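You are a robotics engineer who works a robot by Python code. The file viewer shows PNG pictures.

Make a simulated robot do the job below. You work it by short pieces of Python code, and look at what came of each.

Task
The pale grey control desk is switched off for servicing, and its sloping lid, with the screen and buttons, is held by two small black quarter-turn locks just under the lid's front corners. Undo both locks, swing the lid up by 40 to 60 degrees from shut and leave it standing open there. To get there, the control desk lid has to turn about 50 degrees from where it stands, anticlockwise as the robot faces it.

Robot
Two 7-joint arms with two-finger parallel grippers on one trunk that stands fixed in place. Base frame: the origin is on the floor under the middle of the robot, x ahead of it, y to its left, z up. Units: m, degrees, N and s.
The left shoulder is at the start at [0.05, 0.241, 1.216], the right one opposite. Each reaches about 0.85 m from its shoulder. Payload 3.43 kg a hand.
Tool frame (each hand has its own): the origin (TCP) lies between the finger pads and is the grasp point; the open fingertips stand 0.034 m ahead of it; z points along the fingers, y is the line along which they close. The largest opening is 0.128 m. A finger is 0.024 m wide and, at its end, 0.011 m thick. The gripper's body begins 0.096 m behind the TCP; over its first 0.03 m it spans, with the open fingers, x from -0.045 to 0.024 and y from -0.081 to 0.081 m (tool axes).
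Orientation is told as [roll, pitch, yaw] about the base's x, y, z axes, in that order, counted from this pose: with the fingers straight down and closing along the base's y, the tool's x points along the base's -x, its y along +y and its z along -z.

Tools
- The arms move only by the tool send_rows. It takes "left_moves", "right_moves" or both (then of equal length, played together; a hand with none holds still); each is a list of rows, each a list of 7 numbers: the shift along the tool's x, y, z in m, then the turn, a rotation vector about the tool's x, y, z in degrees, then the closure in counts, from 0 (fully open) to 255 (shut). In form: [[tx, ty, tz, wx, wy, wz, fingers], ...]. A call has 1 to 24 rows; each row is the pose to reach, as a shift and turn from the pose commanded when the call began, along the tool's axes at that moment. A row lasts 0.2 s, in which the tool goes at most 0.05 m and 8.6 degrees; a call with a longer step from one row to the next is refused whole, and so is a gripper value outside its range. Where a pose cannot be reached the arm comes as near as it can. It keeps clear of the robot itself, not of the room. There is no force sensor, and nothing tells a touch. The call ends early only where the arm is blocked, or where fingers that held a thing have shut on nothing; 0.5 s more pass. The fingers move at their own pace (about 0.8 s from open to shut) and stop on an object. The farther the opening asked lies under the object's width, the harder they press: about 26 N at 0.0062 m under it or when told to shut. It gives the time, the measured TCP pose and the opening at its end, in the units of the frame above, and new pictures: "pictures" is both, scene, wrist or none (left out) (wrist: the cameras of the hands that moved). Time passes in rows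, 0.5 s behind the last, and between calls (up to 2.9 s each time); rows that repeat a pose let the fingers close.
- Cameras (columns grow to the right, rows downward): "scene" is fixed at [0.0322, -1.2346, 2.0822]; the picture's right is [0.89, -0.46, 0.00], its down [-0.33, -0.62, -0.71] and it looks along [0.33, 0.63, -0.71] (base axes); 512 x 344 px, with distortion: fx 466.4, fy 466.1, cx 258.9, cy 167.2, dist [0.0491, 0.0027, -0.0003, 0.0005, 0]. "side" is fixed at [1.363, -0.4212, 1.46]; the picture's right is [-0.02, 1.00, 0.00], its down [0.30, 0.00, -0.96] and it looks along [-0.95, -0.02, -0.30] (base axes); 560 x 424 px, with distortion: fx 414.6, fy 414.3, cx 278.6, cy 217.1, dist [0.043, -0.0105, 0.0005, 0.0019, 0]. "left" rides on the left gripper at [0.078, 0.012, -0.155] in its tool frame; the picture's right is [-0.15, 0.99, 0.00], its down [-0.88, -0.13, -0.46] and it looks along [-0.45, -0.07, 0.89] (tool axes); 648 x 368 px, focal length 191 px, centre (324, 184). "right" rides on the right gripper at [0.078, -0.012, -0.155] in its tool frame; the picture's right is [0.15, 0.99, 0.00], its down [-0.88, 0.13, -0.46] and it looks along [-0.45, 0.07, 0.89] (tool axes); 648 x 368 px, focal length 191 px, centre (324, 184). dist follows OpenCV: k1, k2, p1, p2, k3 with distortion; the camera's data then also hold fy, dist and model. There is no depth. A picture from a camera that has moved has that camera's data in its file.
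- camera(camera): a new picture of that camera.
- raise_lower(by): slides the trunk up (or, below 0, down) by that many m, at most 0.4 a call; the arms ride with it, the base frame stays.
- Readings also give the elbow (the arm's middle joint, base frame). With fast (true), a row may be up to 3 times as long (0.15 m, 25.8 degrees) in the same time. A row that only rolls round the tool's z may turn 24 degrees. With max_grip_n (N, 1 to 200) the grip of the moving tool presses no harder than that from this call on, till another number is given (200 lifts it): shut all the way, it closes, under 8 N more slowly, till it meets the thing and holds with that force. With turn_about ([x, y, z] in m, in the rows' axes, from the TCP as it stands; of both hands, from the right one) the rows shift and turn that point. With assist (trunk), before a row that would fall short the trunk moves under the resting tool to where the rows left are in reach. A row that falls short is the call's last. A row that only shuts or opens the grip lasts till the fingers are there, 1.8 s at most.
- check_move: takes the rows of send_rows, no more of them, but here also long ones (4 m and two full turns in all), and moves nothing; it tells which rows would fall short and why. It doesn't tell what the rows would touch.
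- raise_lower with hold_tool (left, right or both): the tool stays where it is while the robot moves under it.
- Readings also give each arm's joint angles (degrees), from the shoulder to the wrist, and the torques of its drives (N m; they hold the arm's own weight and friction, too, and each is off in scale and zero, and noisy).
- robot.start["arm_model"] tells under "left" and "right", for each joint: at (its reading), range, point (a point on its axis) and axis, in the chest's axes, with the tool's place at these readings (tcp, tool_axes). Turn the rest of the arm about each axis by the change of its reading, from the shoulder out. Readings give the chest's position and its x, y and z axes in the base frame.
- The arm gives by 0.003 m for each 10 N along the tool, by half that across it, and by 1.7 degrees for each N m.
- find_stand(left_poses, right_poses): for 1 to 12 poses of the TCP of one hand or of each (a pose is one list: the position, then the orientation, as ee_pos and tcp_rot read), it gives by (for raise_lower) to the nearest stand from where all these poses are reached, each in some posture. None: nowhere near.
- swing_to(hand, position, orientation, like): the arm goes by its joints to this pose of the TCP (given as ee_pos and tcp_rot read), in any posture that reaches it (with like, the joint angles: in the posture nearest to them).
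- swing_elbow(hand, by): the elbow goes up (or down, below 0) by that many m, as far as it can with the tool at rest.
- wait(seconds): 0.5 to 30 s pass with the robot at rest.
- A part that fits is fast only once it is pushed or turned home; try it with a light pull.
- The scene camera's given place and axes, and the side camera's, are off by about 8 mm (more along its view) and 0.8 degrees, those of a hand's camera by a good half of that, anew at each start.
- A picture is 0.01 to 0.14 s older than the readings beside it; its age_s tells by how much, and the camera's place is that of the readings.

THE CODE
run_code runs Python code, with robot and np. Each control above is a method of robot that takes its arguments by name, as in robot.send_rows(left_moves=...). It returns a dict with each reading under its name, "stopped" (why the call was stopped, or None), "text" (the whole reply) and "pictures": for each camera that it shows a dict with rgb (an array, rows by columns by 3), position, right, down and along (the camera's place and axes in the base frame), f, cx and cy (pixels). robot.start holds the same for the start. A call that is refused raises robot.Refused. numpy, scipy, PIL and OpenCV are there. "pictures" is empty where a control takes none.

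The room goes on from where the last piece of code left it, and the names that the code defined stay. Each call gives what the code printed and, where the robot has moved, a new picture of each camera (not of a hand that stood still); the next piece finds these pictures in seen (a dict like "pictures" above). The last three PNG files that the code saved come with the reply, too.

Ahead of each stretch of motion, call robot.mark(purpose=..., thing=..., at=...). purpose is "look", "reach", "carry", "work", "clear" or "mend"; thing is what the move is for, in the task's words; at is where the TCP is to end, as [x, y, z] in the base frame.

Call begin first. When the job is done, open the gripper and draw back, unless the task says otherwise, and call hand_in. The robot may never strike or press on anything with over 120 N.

Request:
begin()

```text
The code runs in /workdir/runs/start0.
time: 0.0
left_ee_pos: [0.3011, -0.044, 1.3969]
left_tcp_rot: [0.0, 0.0, 0.0]
left_gripper_width: 0.1281
left_joint angles: [153.6, -4.7, -99.3, 52.8, -28.2, 115.2, -113.1]
left_joint torques: [7.96, 6.79, 2.2, -3.95, -0.07, -0.03, 0.14]
left_elbow: [0.1893, 0.1969, 1.4899]
right_ee_pos: [0.3259, -0.3906, 1.3978]
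right_tcp_rot: [0.0, 0.0, -0.1]
right_gripper_width: 0.1281
right_joint angles: [156.0, -16.6, 106.1, 70.3, 30.7, 115.2, 121.6]
right_joint torques: [7.27, -1.35, -2.47, -5.87, 0.05, -0.11, 0.0]
right_elbow: [0.1788, -0.1714, 1.49]
trunk travel left (down, up): [-0.387, 0.014]
chest position: [0.0001, -0.0006, 1.2154]
chest axes: [[1.0, 0.0, 0.0], [0.0, 1.0, 0.0], [0.0, 0.0, 1.0]]
at 0 s; pictures: scene, right, left, side
```

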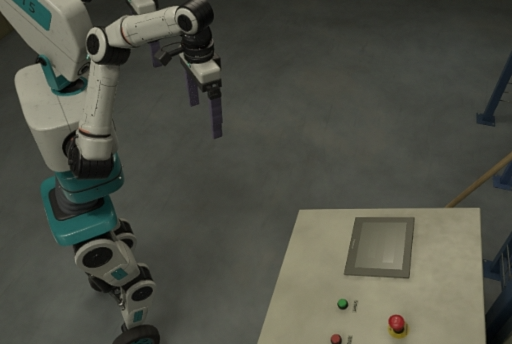

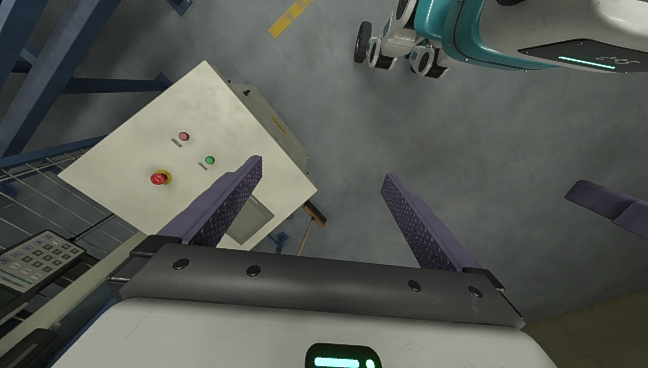

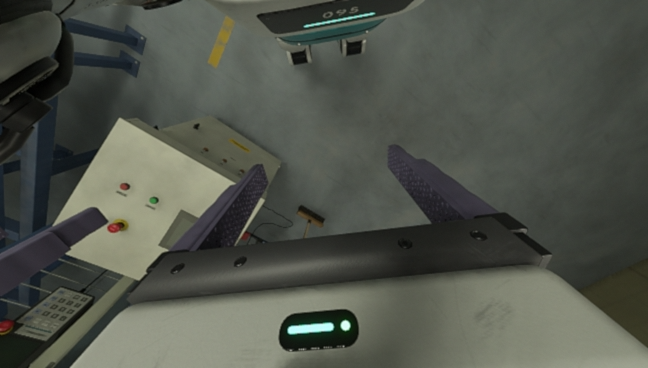

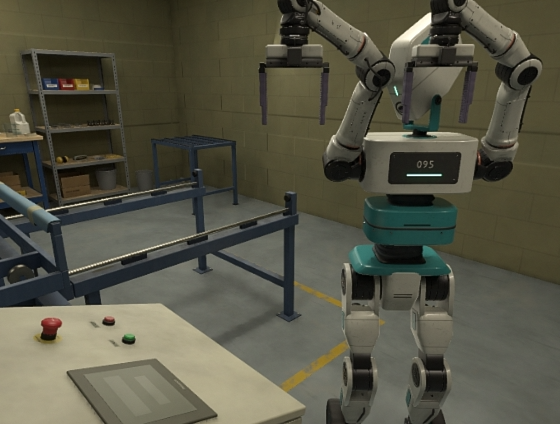

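```python
from PIL import Image
import cv2, json
S=robot.start
print(S.keys())
for k,v in S['pictures'].items():
    print(k,{a:(b if a!='rgb' else b.shape) for a,b in v.items()})
print(S['arm_model'])
def save(p,name,crop=None,s=3):
    im=Image.fromarray(p['rgb'])
    if crop: im=im.crop(crop)
    im=im.resize((im.width*s,im.height*s),Image.BICUBIC); im.save(name)
save(S['pictures']['scene'],'a.png')
save(S['pictures']['right'],'b.png',(40,30,360,270),5)
save(S['pictures']['left'],'c.png',(40,80,340,300),5)
```

```text
dict_keys(['stopped', 'text', 'time', 'left_ee_pos', 'left_tcp_rot', 'left_gripper_width', 'left_joint angles', 'left_joint torques', 'left_elbow', 'right_ee_pos', 'right_tcp_rot', 'right_gripper_width', 'right_joint angles', 'right_joint torques', 'right_elbow', 'trunk travel left (down, up)', 'chest position', 'chest axes', 'pictures', 'arm_model'])
scene {'position': array([ 0.0322, -1.2346,  2.0822]), 'right': array([ 0.8858, -0.464 ,  0.    ]), 'down': array([-0.3272, -0.6246, -0.7091]), 'along': array([ 0.3291,  0.6282, -0.7051]), 'f': 466.4, 'cx': 258.9, 'cy': 167.2, 'fy': 466.1, 'dist': array([ 0.0491,  0.0027, -0.0003,  0.0005,  0.    ]), 'model': 'radial', 'age_s': 0.11, 'rgb': (344, 512, 3)}
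right {'position': array([ 0.2468, -0.4011,  1.5542]), 'right': array([-1.485e-01,  9.889e-01, -5.000e-04]), 'down': array([0.8802, 0.1324, 0.4558]), 'along': array([ 0.4508,  0.0672, -0.8901]), 'f': 191.1, 'cx': 324.0, 'cy': 184.0, 'age_s': 0.03, 'rgb': (368, 648, 3)}
left {'position': array([ 0.2241, -0.0297,  1.553 ]), 'right': array([0.1445, 0.9895, 0.0011]), 'down': array([ 0.8808, -0.1292,  0.4557]), 'along': array([ 0.451 , -0.065 , -0.8901]), 'f': 191.1, 'cx': 324.0, 'cy': 184.0, 'age_s': 0.022, 'rgb': (368, 648, 3)}
side {'position': array([ 1.363 , -0.4212,  1.46  ]), 'right': array([-0.0161,  0.9999,  0.    ]), 'down': array([ 0.2961,  0.0048, -0.9552]), 'along': array([-0.955 , -0.0154, -0.2961]), 'f': 414.6, 'cx': 278.6, 'cy': 217.1, 'fy': 414.3, 'dist': array([ 0.043 , -0.0105,  0.0005,  0.0019,  0.    ]), 'model': 'radial', 'age_s': 0.07, 'rgb': (424, 560, 3)}
{'left': {'at': [153.59, -4.69, -99.29, 52.75, -28.17, 115.16, -113.08], 'range': [[-66.0, 170.0], [-23.0, 147.0], [-147.0, 147.0], [2.0, 144.0], [-164.0, 164.0], [-115.0, 115.0], [-172.0, 172.0]], 'point': [[0.05, 0.1767, 0.0], [0.05, 0.2411, 0.0], [0.0912, 0.2335, 0.083], [0.1896, 0.1961, 0.2738], [0.2294, 0.1268, 0.3306], [0.3018, -0.043, 0.4174], [0.3018, -0.043, 0.3624]], 'axis': [[0.0, -1.0, 0.0], [-0.8956, 0.0, 0.4448], [-0.4433, 0.0818, -0.8926], [0.8897, 0.161, -0.4272], [-0.3549, 0.8324, -0.4255], [0.9199, 0.3922, 0.0], [-0.0002, 0.0003, 1.0]], 'slides': [False, False, False, False, False, False, False], 'tcp': [0.3019, -0.0431, 0.1814], 'tool_axes': [[-1.0, -0.0001, -0.0002], [-0.0001, 1.0, -0.0003], [0.0002, -0.0003, -1.0]]}, 'right': {'at': [156.03, -16.62, 106.06, 70.33, 30.75, 115.16, 121.59], 'range': [[-66.0, 170.0], [-23.0, 147.0], [-147.0, 147.0], [2.0, 144.0], [-164.0, 164.0], [-115.0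, 115.0], [-172.0, 172.0]], 'point': [[0.05, -0.1768, 0.0], [0.05, -0.2412, 0.0], [0.0862, -0.2145, 0.0814], [0.178, -0.1709, 0.2742], [0.2284, -0.2333, 0.3306], [0.3251, -0.3905, 0.4174], [0.3251, -0.3906, 0.3624]], 'axis': [[0.0, -1.0, 0.0], [0.9138, 0.0, -0.4063], [0.3893, 0.286, 0.8756], [0.8459, 0.2651, -0.4627], [0.4743, -0.7708, 0.4254], [0.8517, 0.524, 0.0], [0.0001, -0.0002, -1.0]], 'slides': [False, False, False, False, False, False, False], 'tcp': [0.3251, -0.3906, 0.1814], 'tool_axes': [[-1.0, -0.0001, -0.0001], [-0.0001, 1.0, -0.0002], [0.0001, -0.0002, -1.0]]}}
at 0 s; pictures: a.png, b.png, c.png
```

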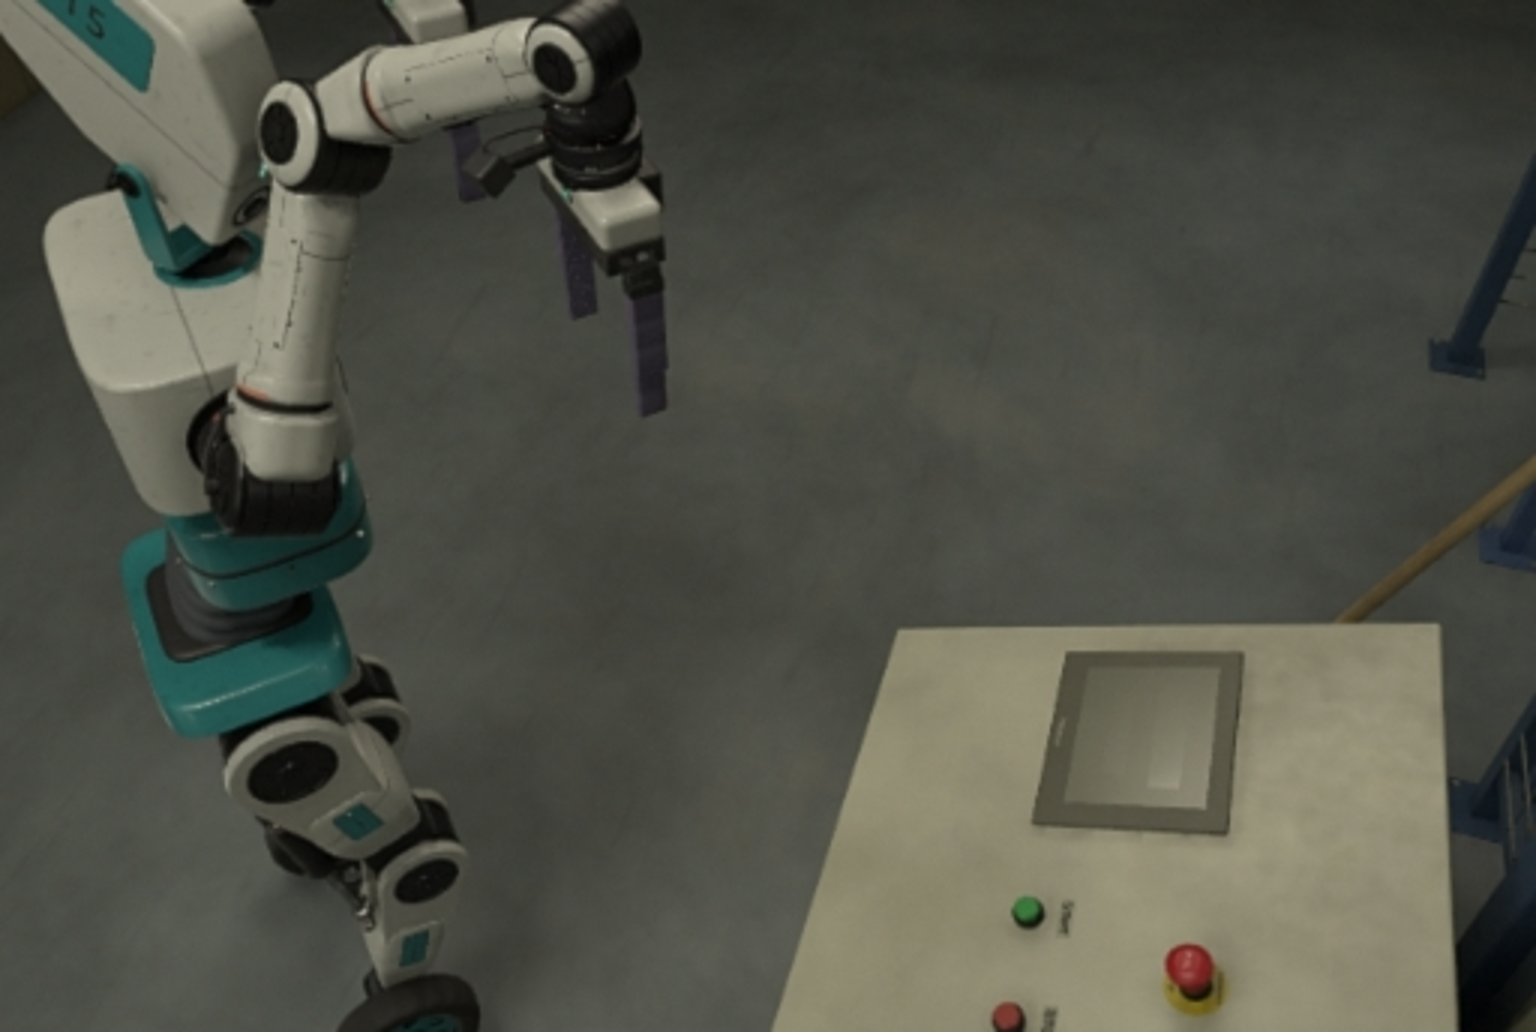

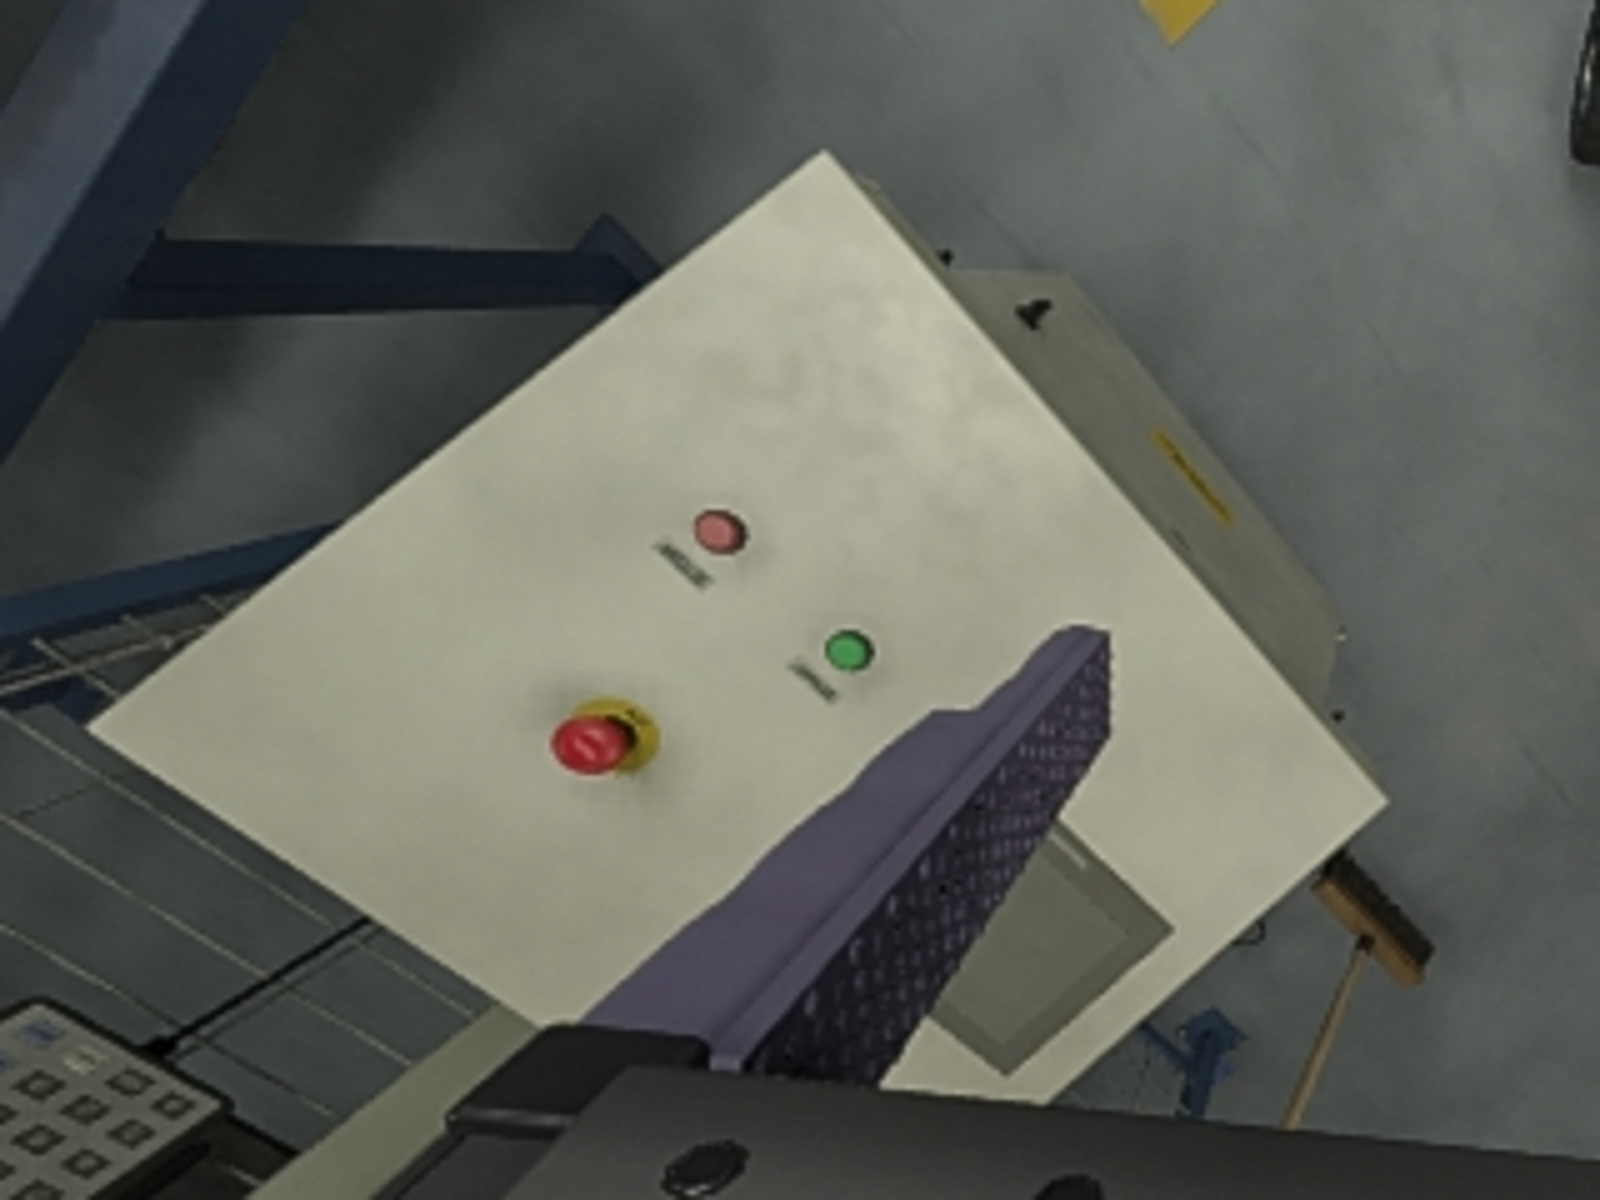

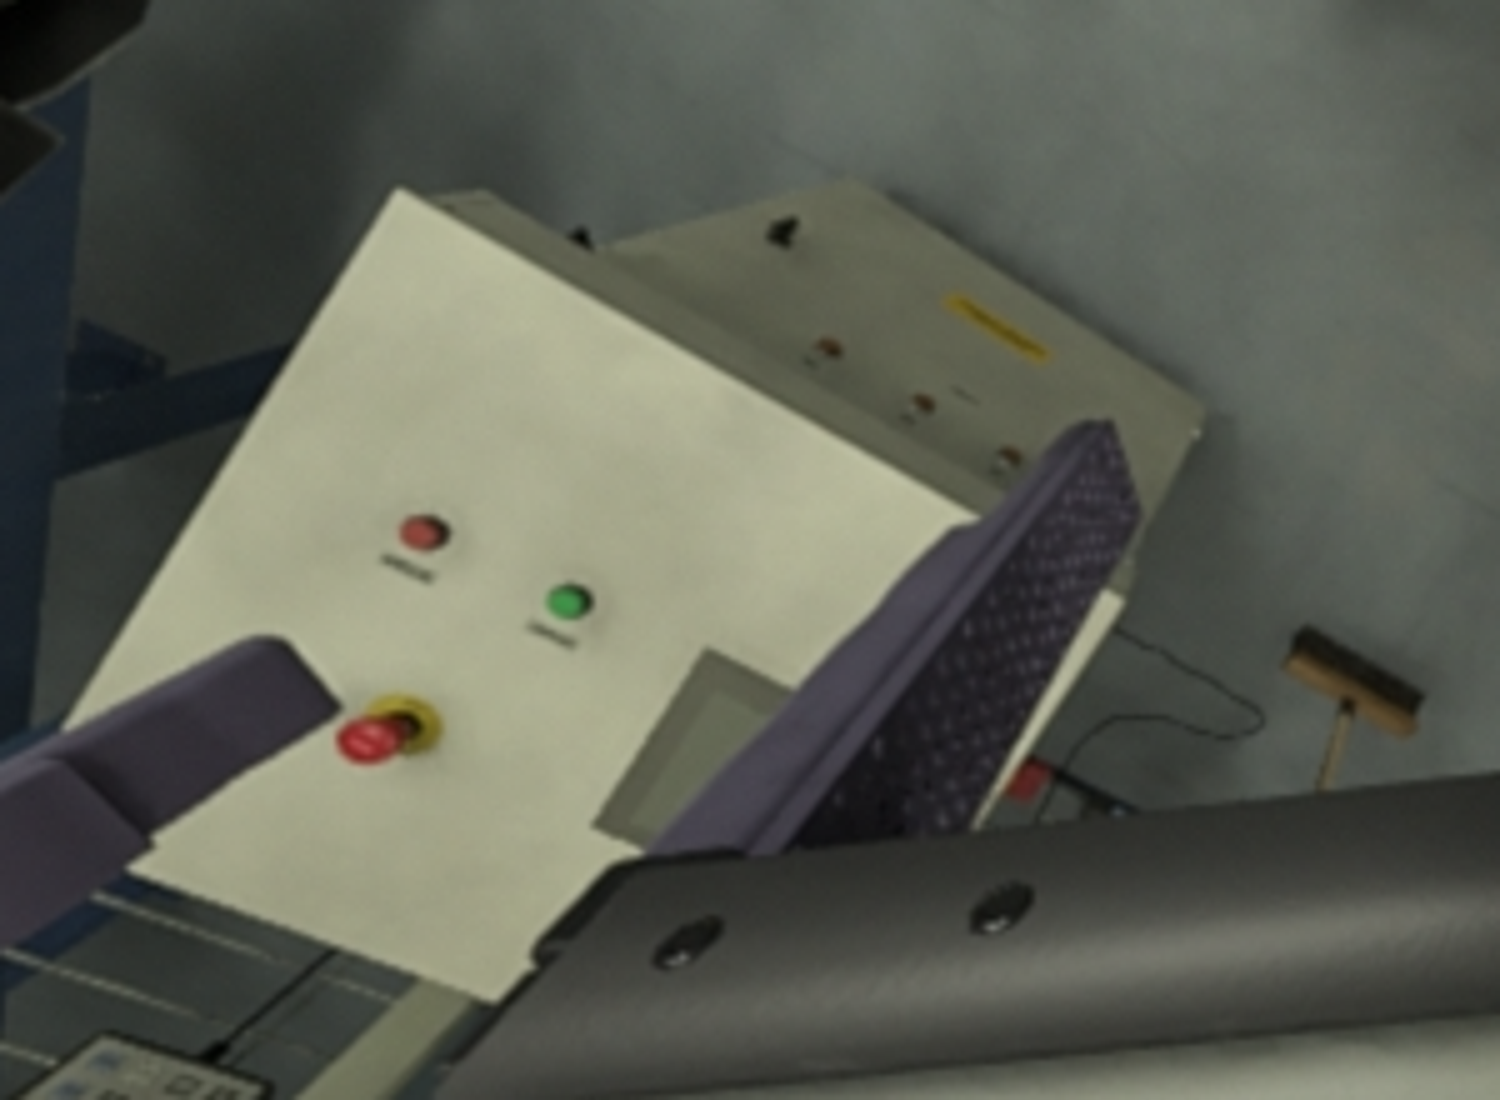

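```python
def ray(p,uv):
    K=np.array([[p['f'],0,p['cx']],[0,p.get('fy',p['f']),p['cy']],[0,0,1.]])
    d=np.array(p.get('dist',np.zeros(5)),float)
    xy=cv2.undistortPoints(np.array([[uv]],float),K,d)[0,0]
    v=xy[0]*np.array(p['right'])+xy[1]*np.array(p['down'])+np.array(p['along'])
    return np.array(p['position']),v/np.linalg.norm(v)
def proj(p,X):
    X=np.atleast_2d(np.array(X,float))
    K=np.array([[p['f'],0,p['cx']],[0,p.get('fy',p['f']),p['cy']],[0,0,1.]])
    d=np.array(p.get('dist',np.zeros(5)),float)
    Rm=np.array([p['right'],p['down'],p['along']])
    Y=(X-p['position'])@Rm.T
    uv,_=cv2.projectPoints(Y,np.zeros(3),np.zeros(3),K,d)
    return uv.reshape(-1,2).squeeze()
def tri(obs,verbose=True):
    A=np.zeros((3,3));b=np.zeros(3)
    for p,uv in obs:
        o,v=ray(p,uv);M=np.eye(3)-np.outer(v,v);A+=M;b+=M@o
    X=np.linalg.solve(A,b)
    if verbose: print(X.round(4),[ (proj(p,X)-uv).round(1).tolist() for p,uv in obs])
    return X
P0=S['pictures']
sc,rt,lf,sd=P0['scene'],P0['right'],P0['left'],P0['side']
fR=lambda x,y:(40+x/5-.5,30+y/5-.5)
fL=lambda x,y:(40+x/5-.5,80+y/5-.5)
fS=lambda x,y:(x/3-.5,y/3-.5)
FR=tri([(rt,fR(824,148)),(lf,fL(398,186)),(sd,(161,304))])
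FL=tri([(rt,fR(1390,801)),(lf,fL(1126,598)),(sc,fS(897,629)),(sd,(305,405))])
BR=tri([(rt,fR(86,727))  ,(lf,fL(0,850))])
tri([(rt,fR(849,651)),(lf,fL(566,603)),(sc,fS(1027,909)),(sd,(128,337))])
tri([(rt,fR(717,531)),(lf,fL(419,533)),(sc,fS(1008,1016)),(sd,(108.5,319))])
tri([(rt,fR(1173,929)),(sc,fS(1067,652)),(sd,(217,415))])
tri([(rt,fR(1005,1076)),(sc,fS(1244,652))])
tri([(lf,fL(707,648)),(sc,fS(1032,824)),(sd,(156,359))])
tri([(lf,fL(592,826)),(sc,fS(1228,833)),(sd,(67,371))])
LK=tri([(rt,fR(945,257)),(lf,fL(581,237))])
LD=tri([(rt,fR(1034,314)),(lf,fL(783,232))])
save(sd,'a.png',(0,270,340,424),4)
save(rt,'b.png',(195,50,275,110),16)
save(rt,'c.png',(270,140,330,200),16)
```

```text
[ 0.22   -0.7982  0.816 ] [[-0.3, -2.6], [-1.9, 2.1], [1.8, 1.9]]
[ 0.6419 -0.368   0.8225] [[0.6, -1.4], [-1.8, 2.4], [-0.2, 1.6], [4.7, 0.9]]
[ 0.615  -1.1861  1.0144] [[-0.1, 0.8], [-0.1, -0.6]]
[ 0.5335 -0.7699  0.9098] [[0.0, -1.1], [-1.8, 2.8], [0.6, 2.4], [5.0, 1.1]]
[ 0.4591 -0.8455  0.9111] [[0.2, -1.1], [-1.8, 3.1], [0.2, 2.8], [4.4, 1.1]]
[ 0.7535 -0.5362  0.903 ] [[0.0, 0.1], [1.4, 1.2], [3.0, -1.7]]
[ 0.868  -0.6533  0.9722] [[-0.0, 0.0], [-0.0, -0.0]]
[ 0.5941 -0.6909  0.8959] [[-1.5, 1.8], [-0.2, 2.1], [4.1, 1.0]]
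[ 0.7165 -0.8109  0.9595] [[-1.5, 2.3], [0.2, 2.7], [5.4, 1.1]]
[ 0.2796 -0.7769  0.698 ] [[-0.1, -1.4], [0.6, 1.2]]
[ 0.3341 -0.8334  0.351 ] [[-0.0, -1.8], [0.6, 1.5]]
at 0 s; pictures: a.png, b.png, c.png
```

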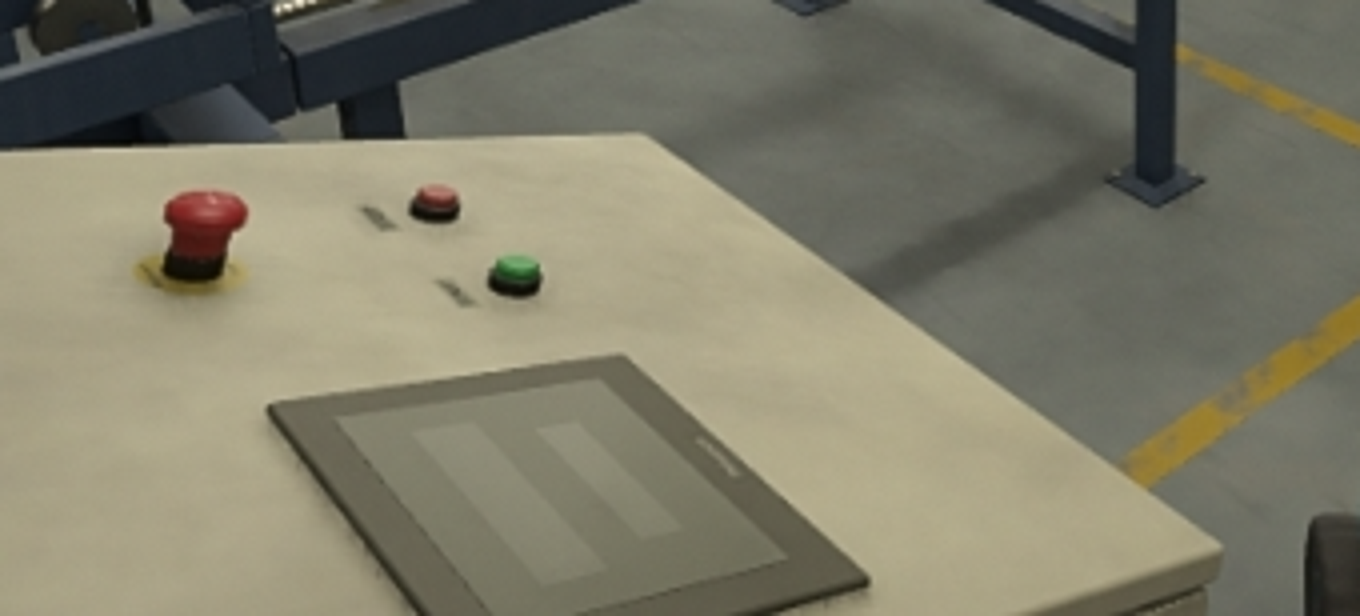

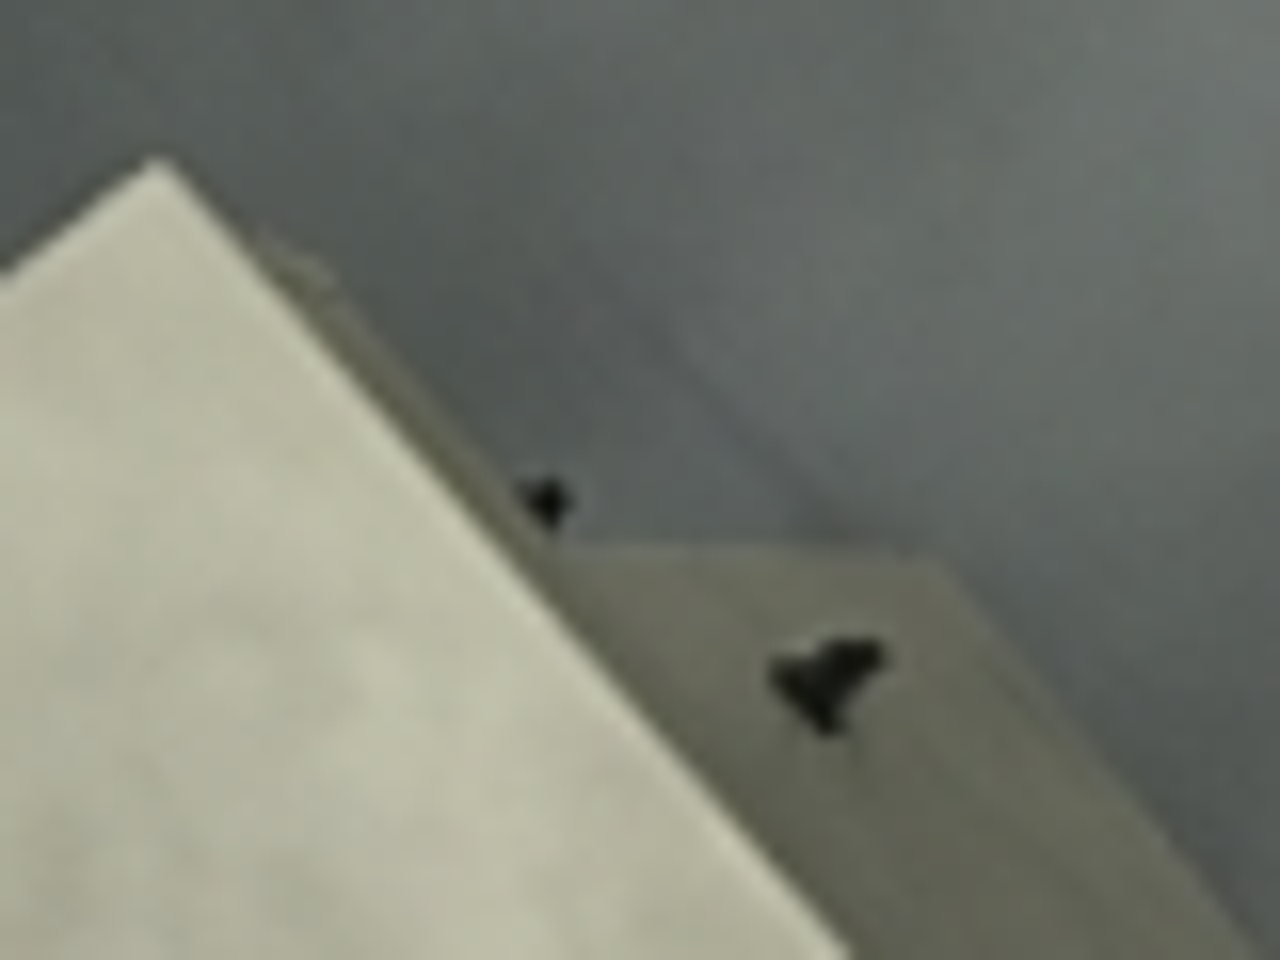

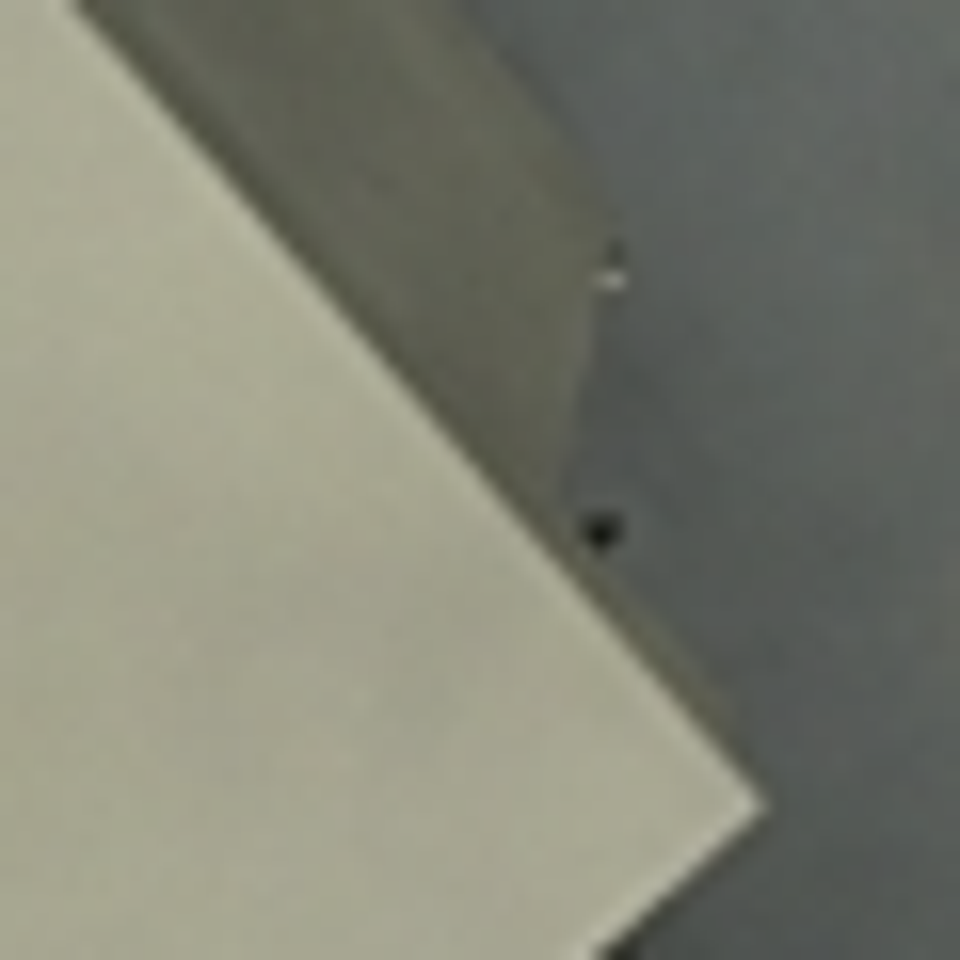

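```python
from scipy.spatial.transform import Rotation as Rot, Slerp
from scipy.optimize import least_squares
R0=np.diag([-1.,1,-1])
def rpy2R(r): return Rot.from_euler('xyz',r,degrees=True).as_matrix()@R0
def R2rpy(R): return Rot.from_matrix(R@R0.T).as_euler('xyz',degrees=True)
AM=S['arm_model']['right']
def fk(q,cz,AM=AM):
    R=np.eye(3);t=np.array([0,0,cz],float);pts=[]
    for i in range(7):
        p=np.array(AM['point'][i]);a=np.array(AM['axis'][i]);a=a/np.linalg.norm(a)
        pts.append(R@p+t)
        Ri=Rot.from_rotvec(a*np.radians(q[i]-AM['at'][i])).as_matrix()
        t=t+R@(p-Ri@p);R=R@Ri
    return R@np.array(AM['tcp'])+t,R@np.array(AM['tool_axes']).T,np.array(pts)
rng=np.array(AM['range'])
def ik(p,R,cz,q0,w=1e-4):
    def f(q):
        P,RR,_=fk(q,cz)
        return np.r_[P-p,0.3*Rot.from_matrix(RR@R.T).as_rotvec(),w*np.radians(q-q0)]
    r=least_squares(f,np.clip(q0,rng[:,0]+.1,rng[:,1]-.1),bounds=(rng[:,0],rng[:,1]))
    return r.x,np.linalg.norm(r.fun[:6])
u=(FL-FR);u[2]=0;u/=np.linalg.norm(u);n=np.array([-u[1],u[0],0]);Z=np.array([0,0,1.])
print(u,n)
def Rtool(roll=0,pitch=0,yaw=0):
    # z into desk; pitch>0 fingers point down; roll 0: camera below
    z=-n;x=-Z;y=np.cross(z,x)
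    R=np.c_[x,y,z]
    return Rot.from_rotvec(Z*np.radians(yaw)).as_matrix()@R@Rot.from_euler('y',pitch,degrees=True).as_matrix()@Rot.from_euler('z',roll,degrees=True).as_matrix()
print(Rtool(0,20), R2rpy(Rtool(0,20)))
print(fk([0,0,0,0,0,0,0],1.2))
print(fk([0,0,0,90,0,0,0],1.2))
LR=FR+0.06*u-0.1*Z-0.02*n; LL=FL-0.06*u-0.1*Z-0.02*n
rs=np.random.RandomState(0)
for cz in [1.215,1.1,1.0]:
  for nm,p in [('LLpre',LL+.17*n),('LL',LL+.02*n),('LRpre',LR+.12*n),('LR',LR+.02*n)]:
    for q0 in ([20,30,0,90,0,0,0],[20,60,60,90,0,0,0]):
        q,e=ik(p,Rtool(),cz,np.array(q0,float));print(cz,nm,q.round(0),round(e,4),fk(q,cz)[2][3].round(2))
```

```text
[0.70023641 0.71391104 0.        ] [-0.71391104  0.70023641  0.        ]
[[-0.24417196  0.70023641  0.67085694]
 [ 0.23949496  0.71391104 -0.65800698]
 [-0.93969262  0.         -0.34202014]] [-1.90833281e-14 -7.00000000e+01 -4.44459741e+01]
(array([ 0.04987375, -0.24100902,  0.3540338 ]), array([[-1.00000000e+00,  1.08343983e-04, -2.84457446e-05],
       [ 1.08363905e-04,  1.00000002e+00,  2.65763967e-06],
       [ 2.84260320e-05,  2.66455773e-06, -1.00000002e+00]]), array([[ 0.05      , -0.1768    ,  1.2       ],
       [ 0.05      , -0.2412    ,  1.2       ],
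       [ 0.04999129, -0.24109622,  1.1069985 ],
       [ 0.07004629, -0.24110889,  0.88997814],
       [ 0.05003101, -0.24110712,  0.79398716],
       [ 0.04997148, -0.24109717,  0.59003381],
       [ 0.04989699, -0.2410457 ,  0.5350338 ]]))
(array([ 0.60599062, -0.24100165,  0.8698056 ]), array([[-2.84283701e-05, -1.88363265e-05,  1.00000002e+00],
       [ 4.37897817e-05,  1.00000002e+00,  1.88275716e-05],
       [-1.00000001e+00,  4.37703179e-05, -2.84475461e-05]]), array([[ 0.05      , -0.1768    ,  1.2       ],
       [ 0.05      , -0.2412    ,  1.2       ],
       [ 0.04999129, -0.24109622,  1.1069985 ],
       [ 0.07004629, -0.24110889,  0.88997814],
       [ 0.16603727, -0.24110686,  0.86996286],
       [ 0.36999061, -0.24109362,  0.86990333],
       [ 0.42499063, -0.24104126,  0.86982884]]))
1.215 LLpre [  8. -23.  29.  49.  18.  54. -36.] 0.0 [ 0.11 -0.13  0.93]
1.215 LLpre [  8.   2. -30.  49. -95. -74. 127.] 0.0 [ 0.11 -0.24  0.91]
1.215 LL [ 36.  -3.  60.   8. -10.  59. -27.] 0.0095 [ 0.24 -0.24  0.97]
1.215 LL [  34.    2.  -16.    8. -111.  -61.  148.] 0.0096 [ 0.24 -0.24  0.97]
1.215 LRpre [-25.  17.  35.  49.  19.  48.  15.] 0.0 [-0.06 -0.34  0.94]
1.215 LRpre [-22.  13.  47.  49.   2.  47.  23.] 0.0 [-0.05 -0.32  0.93]
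1.215 LR [-3. 32. 23. 14. 20. 57. 21.] 0.0 [ 0.06 -0.41  0.96]
1.215 LR [-1. 30. 47. 14. -7. 56. 25.] 0.0 [ 0.06 -0.41  0.95]
1.1 LLpre [ -0.   9. -30.  85. -85. -73. 100.] 0.0 [ 0.07 -0.28  0.79]
1.1 LLpre [ -3.   4. -23.  85. -91. -67. 100.] 0.0 [ 0.05 -0.25  0.79]
1.1 LL [ 23. -23.  45.  65.  10.  26. -41.] 0.0 [ 0.18 -0.13  0.84]
1.1 LL [ 15.   9. -14.  65. -87. -54. 106.] 0.0 [ 0.15 -0.29  0.81]
1.1 LRpre [-39.   8.  46.  85.  16.  26.  18.] 0.0 [-0.13 -0.3   0.85]
1.1 LRpre [-37.   7.  49.  85.   9.  25.  23.] 0.0 [-0.12 -0.29  0.85]
1.1 LR [-27.  22.  44.  71.  17.  23.  18.] 0.0 [-0.07 -0.37  0.84]
1.1 LR [-26.  20.  46.  71.   9.  22.  23.] 0.0 [-0.06 -0.36  0.84]
1.0 LLpre [ -4.   3. -21. 105. -84. -66.  79.] 0.0 [ 0.05 -0.25  0.69]
1.0 LLpre [ -6.  -1. -18. 105. -87. -62.  79.] 0.0 [ 0.04 -0.23  0.69]
1.0 LL [ 12.   8.  -8.  87. -75. -52.  80.] 0.0 [ 0.13 -0.28  0.7 ]
1.0 LL [ 12.   1.  -1.  87. -81. -46.  79.] 0.0 [ 0.13 -0.25  0.7 ]
1.0 LRpre [-47.   7.  53. 106.  18.  10.  21.] 0.0 [-0.16 -0.29  0.78]
1.0 LRpre [-46.   6.  54. 106.  16.  10.  23.] 0.0 [-0.16 -0.29  0.78]
1.0 LR [-35.  21.  52.  92.  18.   6.  21.] 0.0 [-0.1  -0.37  0.76]
1.0 LR [-35.  21.  52.  92.  17.   6.  22.] 0.0 [-0.1  -0.37  0.76]
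at 0 s; pictures: none, as the robot has not moved
```

```python
def desk(p): 
    d=np.array(p)-FR; return np.array([d@u,d@n,p[2]])
def smooth(N):
    t=np.arange(1,N+1)/N
    a=min(0.3,3.0/N) if N>3 else 0.5
    v=1/(1-a)
    return np.where(t<a,v*t*t/(2*a),np.where(t>1-a,1-v*(1-t)**2/(2*a),v*(t-a/2)))
def line(p0,Ra,p1,Rb,N):
    rv=Rot.from_matrix(Ra.T@Rb).as_rotvec()
    return [(p0+(p1-p0)*s,Ra@Rot.from_rotvec(rv*s).as_matrix()) for s in smooth(N)]
def rows_of(poses,p0,Ra,g):
    g=np.broadcast_to(g,(len(poses),))
    return [list(map(float,np.r_[Ra.T@(p-p0),Rot.from_matrix(Ra.T@R).as_rotvec(degrees=True),gg])) for (p,R),gg in zip(poses,g)]
cp=np.array([0.3251,-0.3906,1.3968]);cR=rpy2R([0,0,0])
pre=LL+0.15*n+0.02*Z
print(pre,desk(pre))
q=np.array(S['right_joint angles'],float)
for p,R in line(cp-0.16*Z,cR,pre,Rtool(),18):
    q,e=ik(p,R,1.055,q);pts=fk(q,1.055)[2];print(q.round(0),round(e,4),pts[3].round(2),pts[5].round(2))
print(robot.find_stand(right_poses=[list(np.r_[p,R2rpy(R)]) for p,R in [(pre,Rtool()),(LL+.02*n,Rtool()),(LL+.02*n,Rtool(90)),(LL+.02*n,Rtool(-90)),(LR+.02*n,Rtool()),(LR+.02*n,Rtool(90)),(LR+.02*n,Rtool(-90)),((FL+FR)/2+.5*Z,Rtool(90,-30))]])['text'])
print(robot.check_move(right_moves=rows_of(line(cp,cR,pre+0.16*Z,Rtool(),18),cp,cR,0))['text'])
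```

```text
[ 0.50709345 -0.31982133  0.7425275 ] [0.54255798 0.13       0.7425275 ]
[156. -18. 106.  72.  31. 113. 122.] 0.0 [ 0.18 -0.17  1.33] [ 0.32 -0.39  1.47]
[156. -21. 106.  79.  34. 108. 122.] 0.0 [ 0.17 -0.15  1.32] [ 0.32 -0.38  1.45]
[164. -23. 118.  88.  30.  95. 129.] 0.0 [ 0.14 -0.14  1.33] [ 0.31 -0.37  1.42]
[170. -23. 128.  97.  29.  82. 135.] 0.0086 [ 0.11 -0.13  1.34] [ 0.31 -0.36  1.38]
[170. -23. 131. 104.  32.  71. 136.] 0.0258 [ 0.11 -0.13  1.34] [ 0.31 -0.36  1.35]
[170. -23. 135. 111.  36.  58. 136.] 0.0385 [ 0.11 -0.13  1.34] [ 0.31 -0.36  1.3 ]
[170. -23. 140. 120.  43.  43. 134.] 0.0449 [ 0.12 -0.13  1.34] [ 0.31 -0.34  1.25]
[170. -23. 147. 130.  61.  26. 122.] 0.0416 [ 0.12 -0.13  1.34] [ 0.3  -0.32  1.19]
[170. -23. 147. 139. 100.  22.  84.] 0.0422 [ 0.12 -0.13  1.34] [ 0.26 -0.32  1.16]
[160. -23. 147. 144. 139.  31.  52.] 0.0543 [ 0.16 -0.13  1.32] [ 0.26 -0.32  1.11]
[147. -23. 147. 144. 158.  44.  43.] 0.0678 [ 0.22 -0.13  1.29] [ 0.26 -0.32  1.06]
[140. -23. 147. 144. 164.  52.  43.] 0.0861 [ 0.25 -0.13  1.27] [ 0.26 -0.32  1.03]
[136. -23. 147. 140. 164.  52.  47.] 0.1175 [ 0.26 -0.13  1.25] [ 0.28 -0.32  1.02]
[130. -23. 145. 136. 164.  53.  52.] 0.1541 [ 0.28 -0.13  1.23] [ 0.29 -0.33  1.  ]
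[124. -23. 143. 131. 164.  54.  57.] 0.1921 [ 0.3  -0.13  1.2 ] [ 0.31 -0.34  0.98]
[119. -23. 141. 126. 164.  52.  62.] 0.2243 [ 0.31 -0.13  1.18] [ 0.33 -0.34  0.97]
[117. -23. 140. 122. 164.  49.  65.] 0.2436 [ 0.32 -0.13  1.17] [ 0.35 -0.34  0.96]
[116. -23. 140. 121. 164.  48.  66.] 0.2499 [ 0.32 -0.13  1.17] [ 0.35 -0.34  0.96]
solution.py:74: UserWarning: Gimbal lock detected. Setting third angle to zero since it is not possible to uniquely determine all angles.
by: -0.3
right hand would fall short: row 2, 3, 4, 5, 6, 7, 8, 9, 10, 11, 12, 13, 14, 15, 16, 17, 18 (row 2: the arm would meet the robot's body; short by 0.008 m and 1.0 degrees; another posture of the arm reaches the last pose; with assist the robot looks for a place from which the rows are in reach)
at 0 s; pictures: scene, side
```

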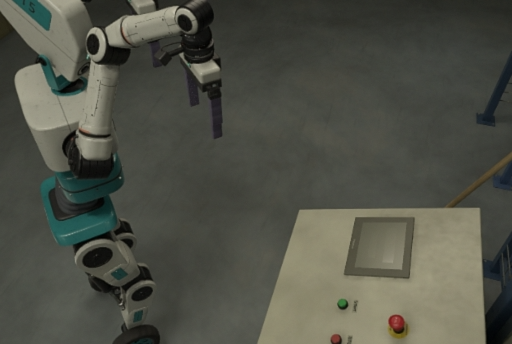

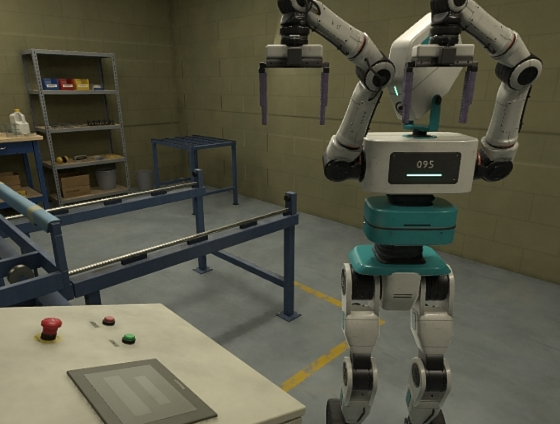

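```python
def avg(cam,N=5):
    ps=[robot.camera(camera=cam)['pictures'][cam] for _ in range(N)]
    p=dict(ps[-1]);p['rgb']=np.mean([x['rgb'].astype(float) for x in ps],0).round().astype(np.uint8);return p
def save(p,name,crop=None,s=3,gam=1.0,pts=None):
    a=(255*(p['rgb']/255.)**gam).astype(np.uint8)
    im=Image.fromarray(a)
    if crop: im=im.crop(crop)
    else: crop=(0,0)
    im=im.resize((int(im.width*s),int(im.height*s)),Image.BICUBIC)
    if pts is not None:
        a=np.array(im)
        for uv in np.atleast_2d(proj(p,pts)):
            cv2.circle(a,(int((uv[0]+.5-crop[0])*s),int((uv[1]+.5-crop[1])*s)),3,(255,0,0),-1)
        im=Image.fromarray(a)
    im.save(name)
lf2=avg('left',4)
save(lf2,'a.png',(110,105,190,155),16,0.7)
save(lf2,'b.png',(220,150,300,230),12,0.7)
sd0=avg('side',3); sc0=avg('scene',3)
save(sd0,'c.png',(250,384,320,424),16,0.7)
```

```text
at 0 s; pictures: a.png, b.png, c.png
```

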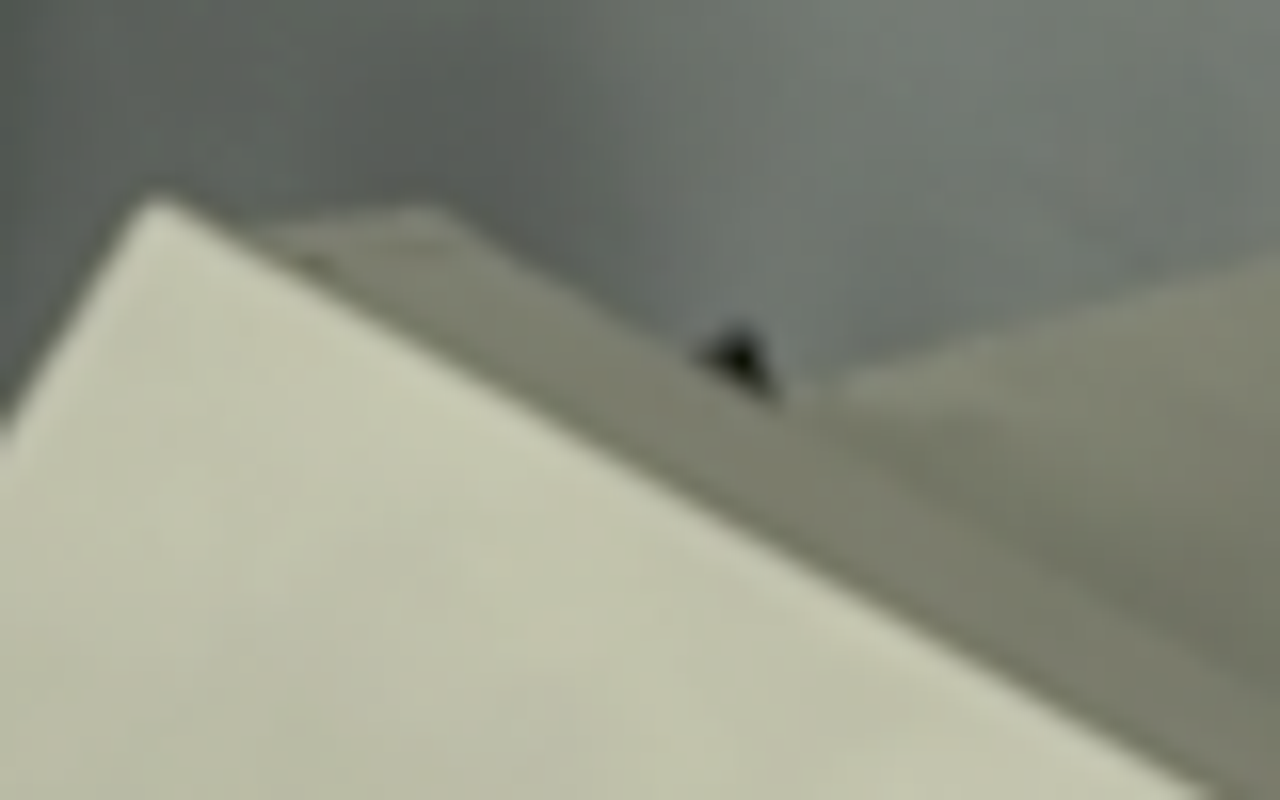

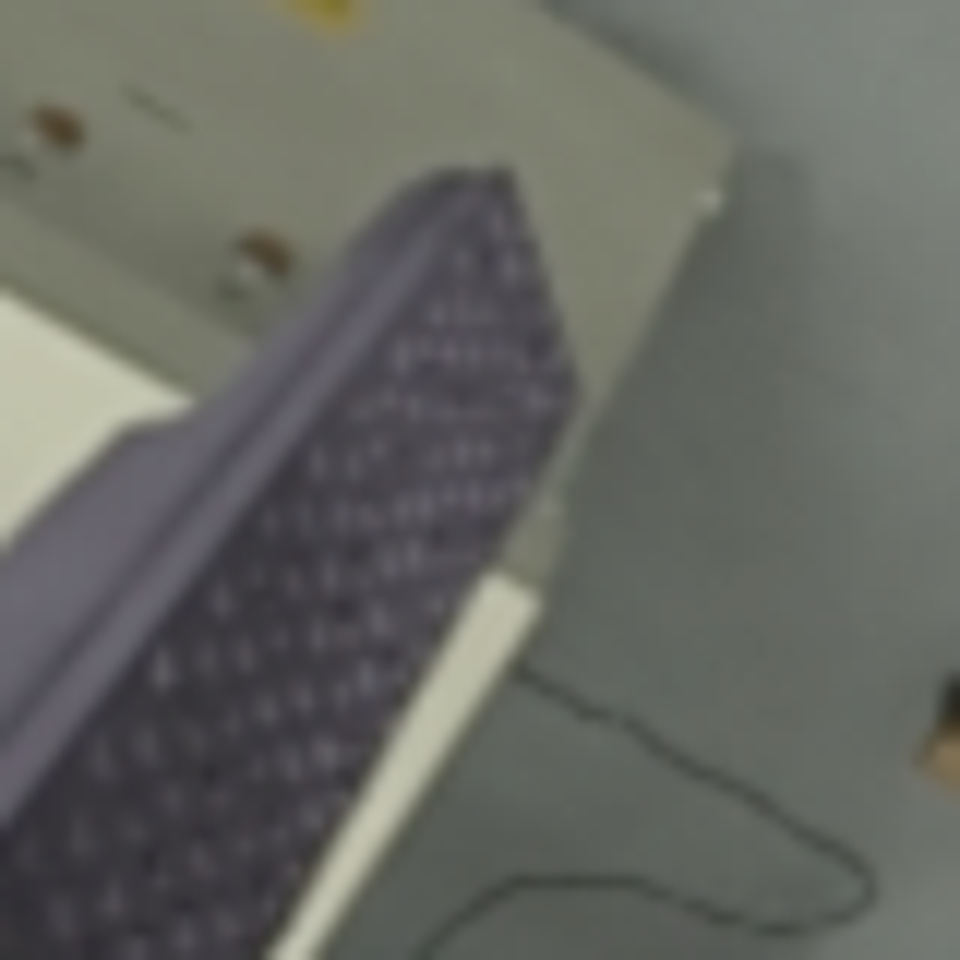

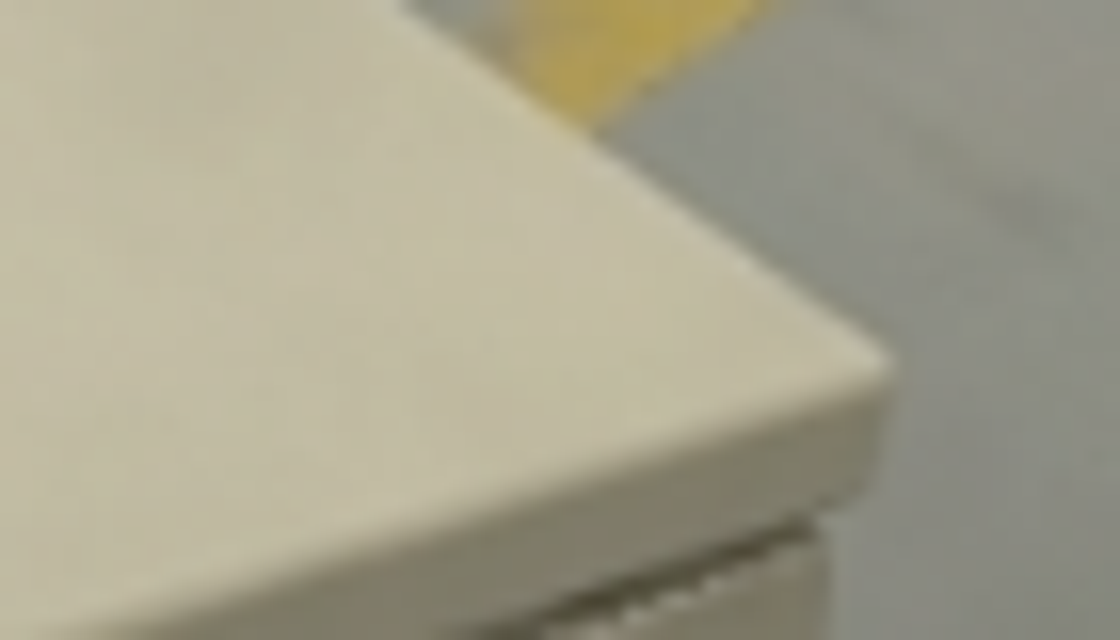

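```python
a=tri([(rt,(195+160/16-.5,50+152/16-.5)),(lf,(110+155/16-.5,105+188/16-.5))])
b=tri([(rt,(195+320/16-.5,50+262/16-.5)),(lf,(110+430/16-.5,105+203/16-.5))])
c=tri([(rt,(195+555/16-.5,50+495/16-.5)),(lf,(110+745/16-.5,105+340/16-.5))])
print(desk(a),desk(b),desk(c))
def onplane(p,uv,p0,nn):
    o,v=ray(p,uv);return o+v*((p0-o)@nn)/(v@nn)
print(desk(onplane(rt,(270+600/16-.5,140+530/16-.5),c,Z)))
d=tri([(rt,fR(1064,270)),(lf,fL(852,176))]);print(desk(d),desk(LD))
def D(a,b,z): return np.array([FR[0],FR[1],0])+a*u+b*n+z*Z
def sols(p,R,cz,N=25):
    out=[]
    for i in range(N):
        q0=rs.uniform([-40,-20,-90,20,-160,-100,-160],[60,70,90,130,160,100,160])
        q,e=ik(p,R,cz,q0)
        if e<1e-3: out.append(q)
    out.sort(key=lambda q:(np.sign(q[5]),q[2]))
    return out
for pit in [-45,-70]:
  for uu in [0.53,0.06]:
    print(pit,uu)
    for q in sols(D(uu,0,0.68),Rtool(0,pit),0.87,8): print('  ',q.round(0),fk(q,0.87)[2][3].round(2))
```

```text
[ 0.2193 -0.8117  0.79  ] [[-0.4, -2.4], [1.2, 1.9]]
[ 0.233  -0.8149  0.7207] [[-0.3, -2.5], [1.2, 2.0]]
[ 0.2765 -0.7755  0.6949] [[-0.1, -1.8], [0.7, 1.4]]
[-0.01012499 -0.00894945  0.790035  ] [-0.00277791 -0.0209643   0.72070547] [ 0.05581332 -0.02445482  0.6949258 ]
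[ 0.55313214 -0.0351881   0.6949258 ]
[ 0.2971 -0.9012  0.0417] [[-0.0, -1.3], [0.4, 1.1]]
[-0.01955282 -0.12716332  0.0417143 ] [ 0.0548281  -0.10613509  0.35102128]
-45 0.53
   [ 37.  31. -61.  57. -85. -94. 124.] [ 0.22 -0.39  0.66]
   [ 30. -13.  44.  57. 163. -63. 161.] [ 0.21 -0.18  0.61]
   [ 39. -19.  68.  57. 138. -69. 172.] [ 0.25 -0.16  0.64]
   [ 22.  10.  -6.  57.  43.  69. -46.] [ 0.18 -0.29  0.59]
   [ 22.   4.   6.  57.  30.  65. -41.] [ 0.18 -0.27  0.59]
   [ 25.  -7.  29.  57.   1.  62. -27.] [ 0.2  -0.21  0.6 ]
   [ 33. -16.  51.  57. -26.  65. -15.] [ 0.22 -0.17  0.62]
-45 0.06
   [-34.  62.  -6.  63. -87. -93. 172.] [-0.02 -0.51  0.74]
   [-34.  58.   1.  63. -93. -89. 172.] [-0.03 -0.5   0.72]
   [ -18.   29.   45.   63. -153.  -62. -170.] [-0.02 -0.4   0.61]
   [  38.   23.  122.   63.   92.  -90. -124.] [ 0.21 -0.38  0.64]
   [-28.  41.  27.  63.  56.  72.  -2.] [-0.04 -0.45  0.66]
   [-24.  36.  33.  63.  46.  68.   2.] [-0.04 -0.43  0.64]
   [-8. 22. 60. 63.  2. 59. 23.] [ 0.02 -0.37  0.59]
-70 0.53
-70 0.06
at 0 s; pictures: none, as the robot has not moved
```

```python
pre=D(0.54,0.11,0.62);Rp=Rtool(0,-40);drop=0.365
q,e=ik(pre,Rp,1.215-drop,np.array([10,8,3,80,40,55,-45.]));print(q.round(0),e,fk(q,1.215-drop)[2].round(2))
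robot.mark(purpose='reach',thing='left quarter-turn lock',at=pre.tolist())
try:
    r=robot.swing_to(hand='right',position=(pre+drop*Z).tolist(),orientation=R2rpy(Rp).tolist(),like=q.tolist());print(r['text'])
except robot.Refused as ex: print('refused',ex)
```

```text
[  6.  -3.  -2.  74.  35.  67. -52.] 1.9032797703908586e-08 [[ 0.05 -0.18  0.85]
 [ 0.05 -0.24  0.85]
 [ 0.06 -0.24  0.76]
 [ 0.1  -0.22  0.54]
 [ 0.19 -0.22  0.51]
 [ 0.39 -0.21  0.47]
 [ 0.42 -0.24  0.5 ]]
refused it found no way there; nothing moved
at 0 s; pictures: scene, side
```

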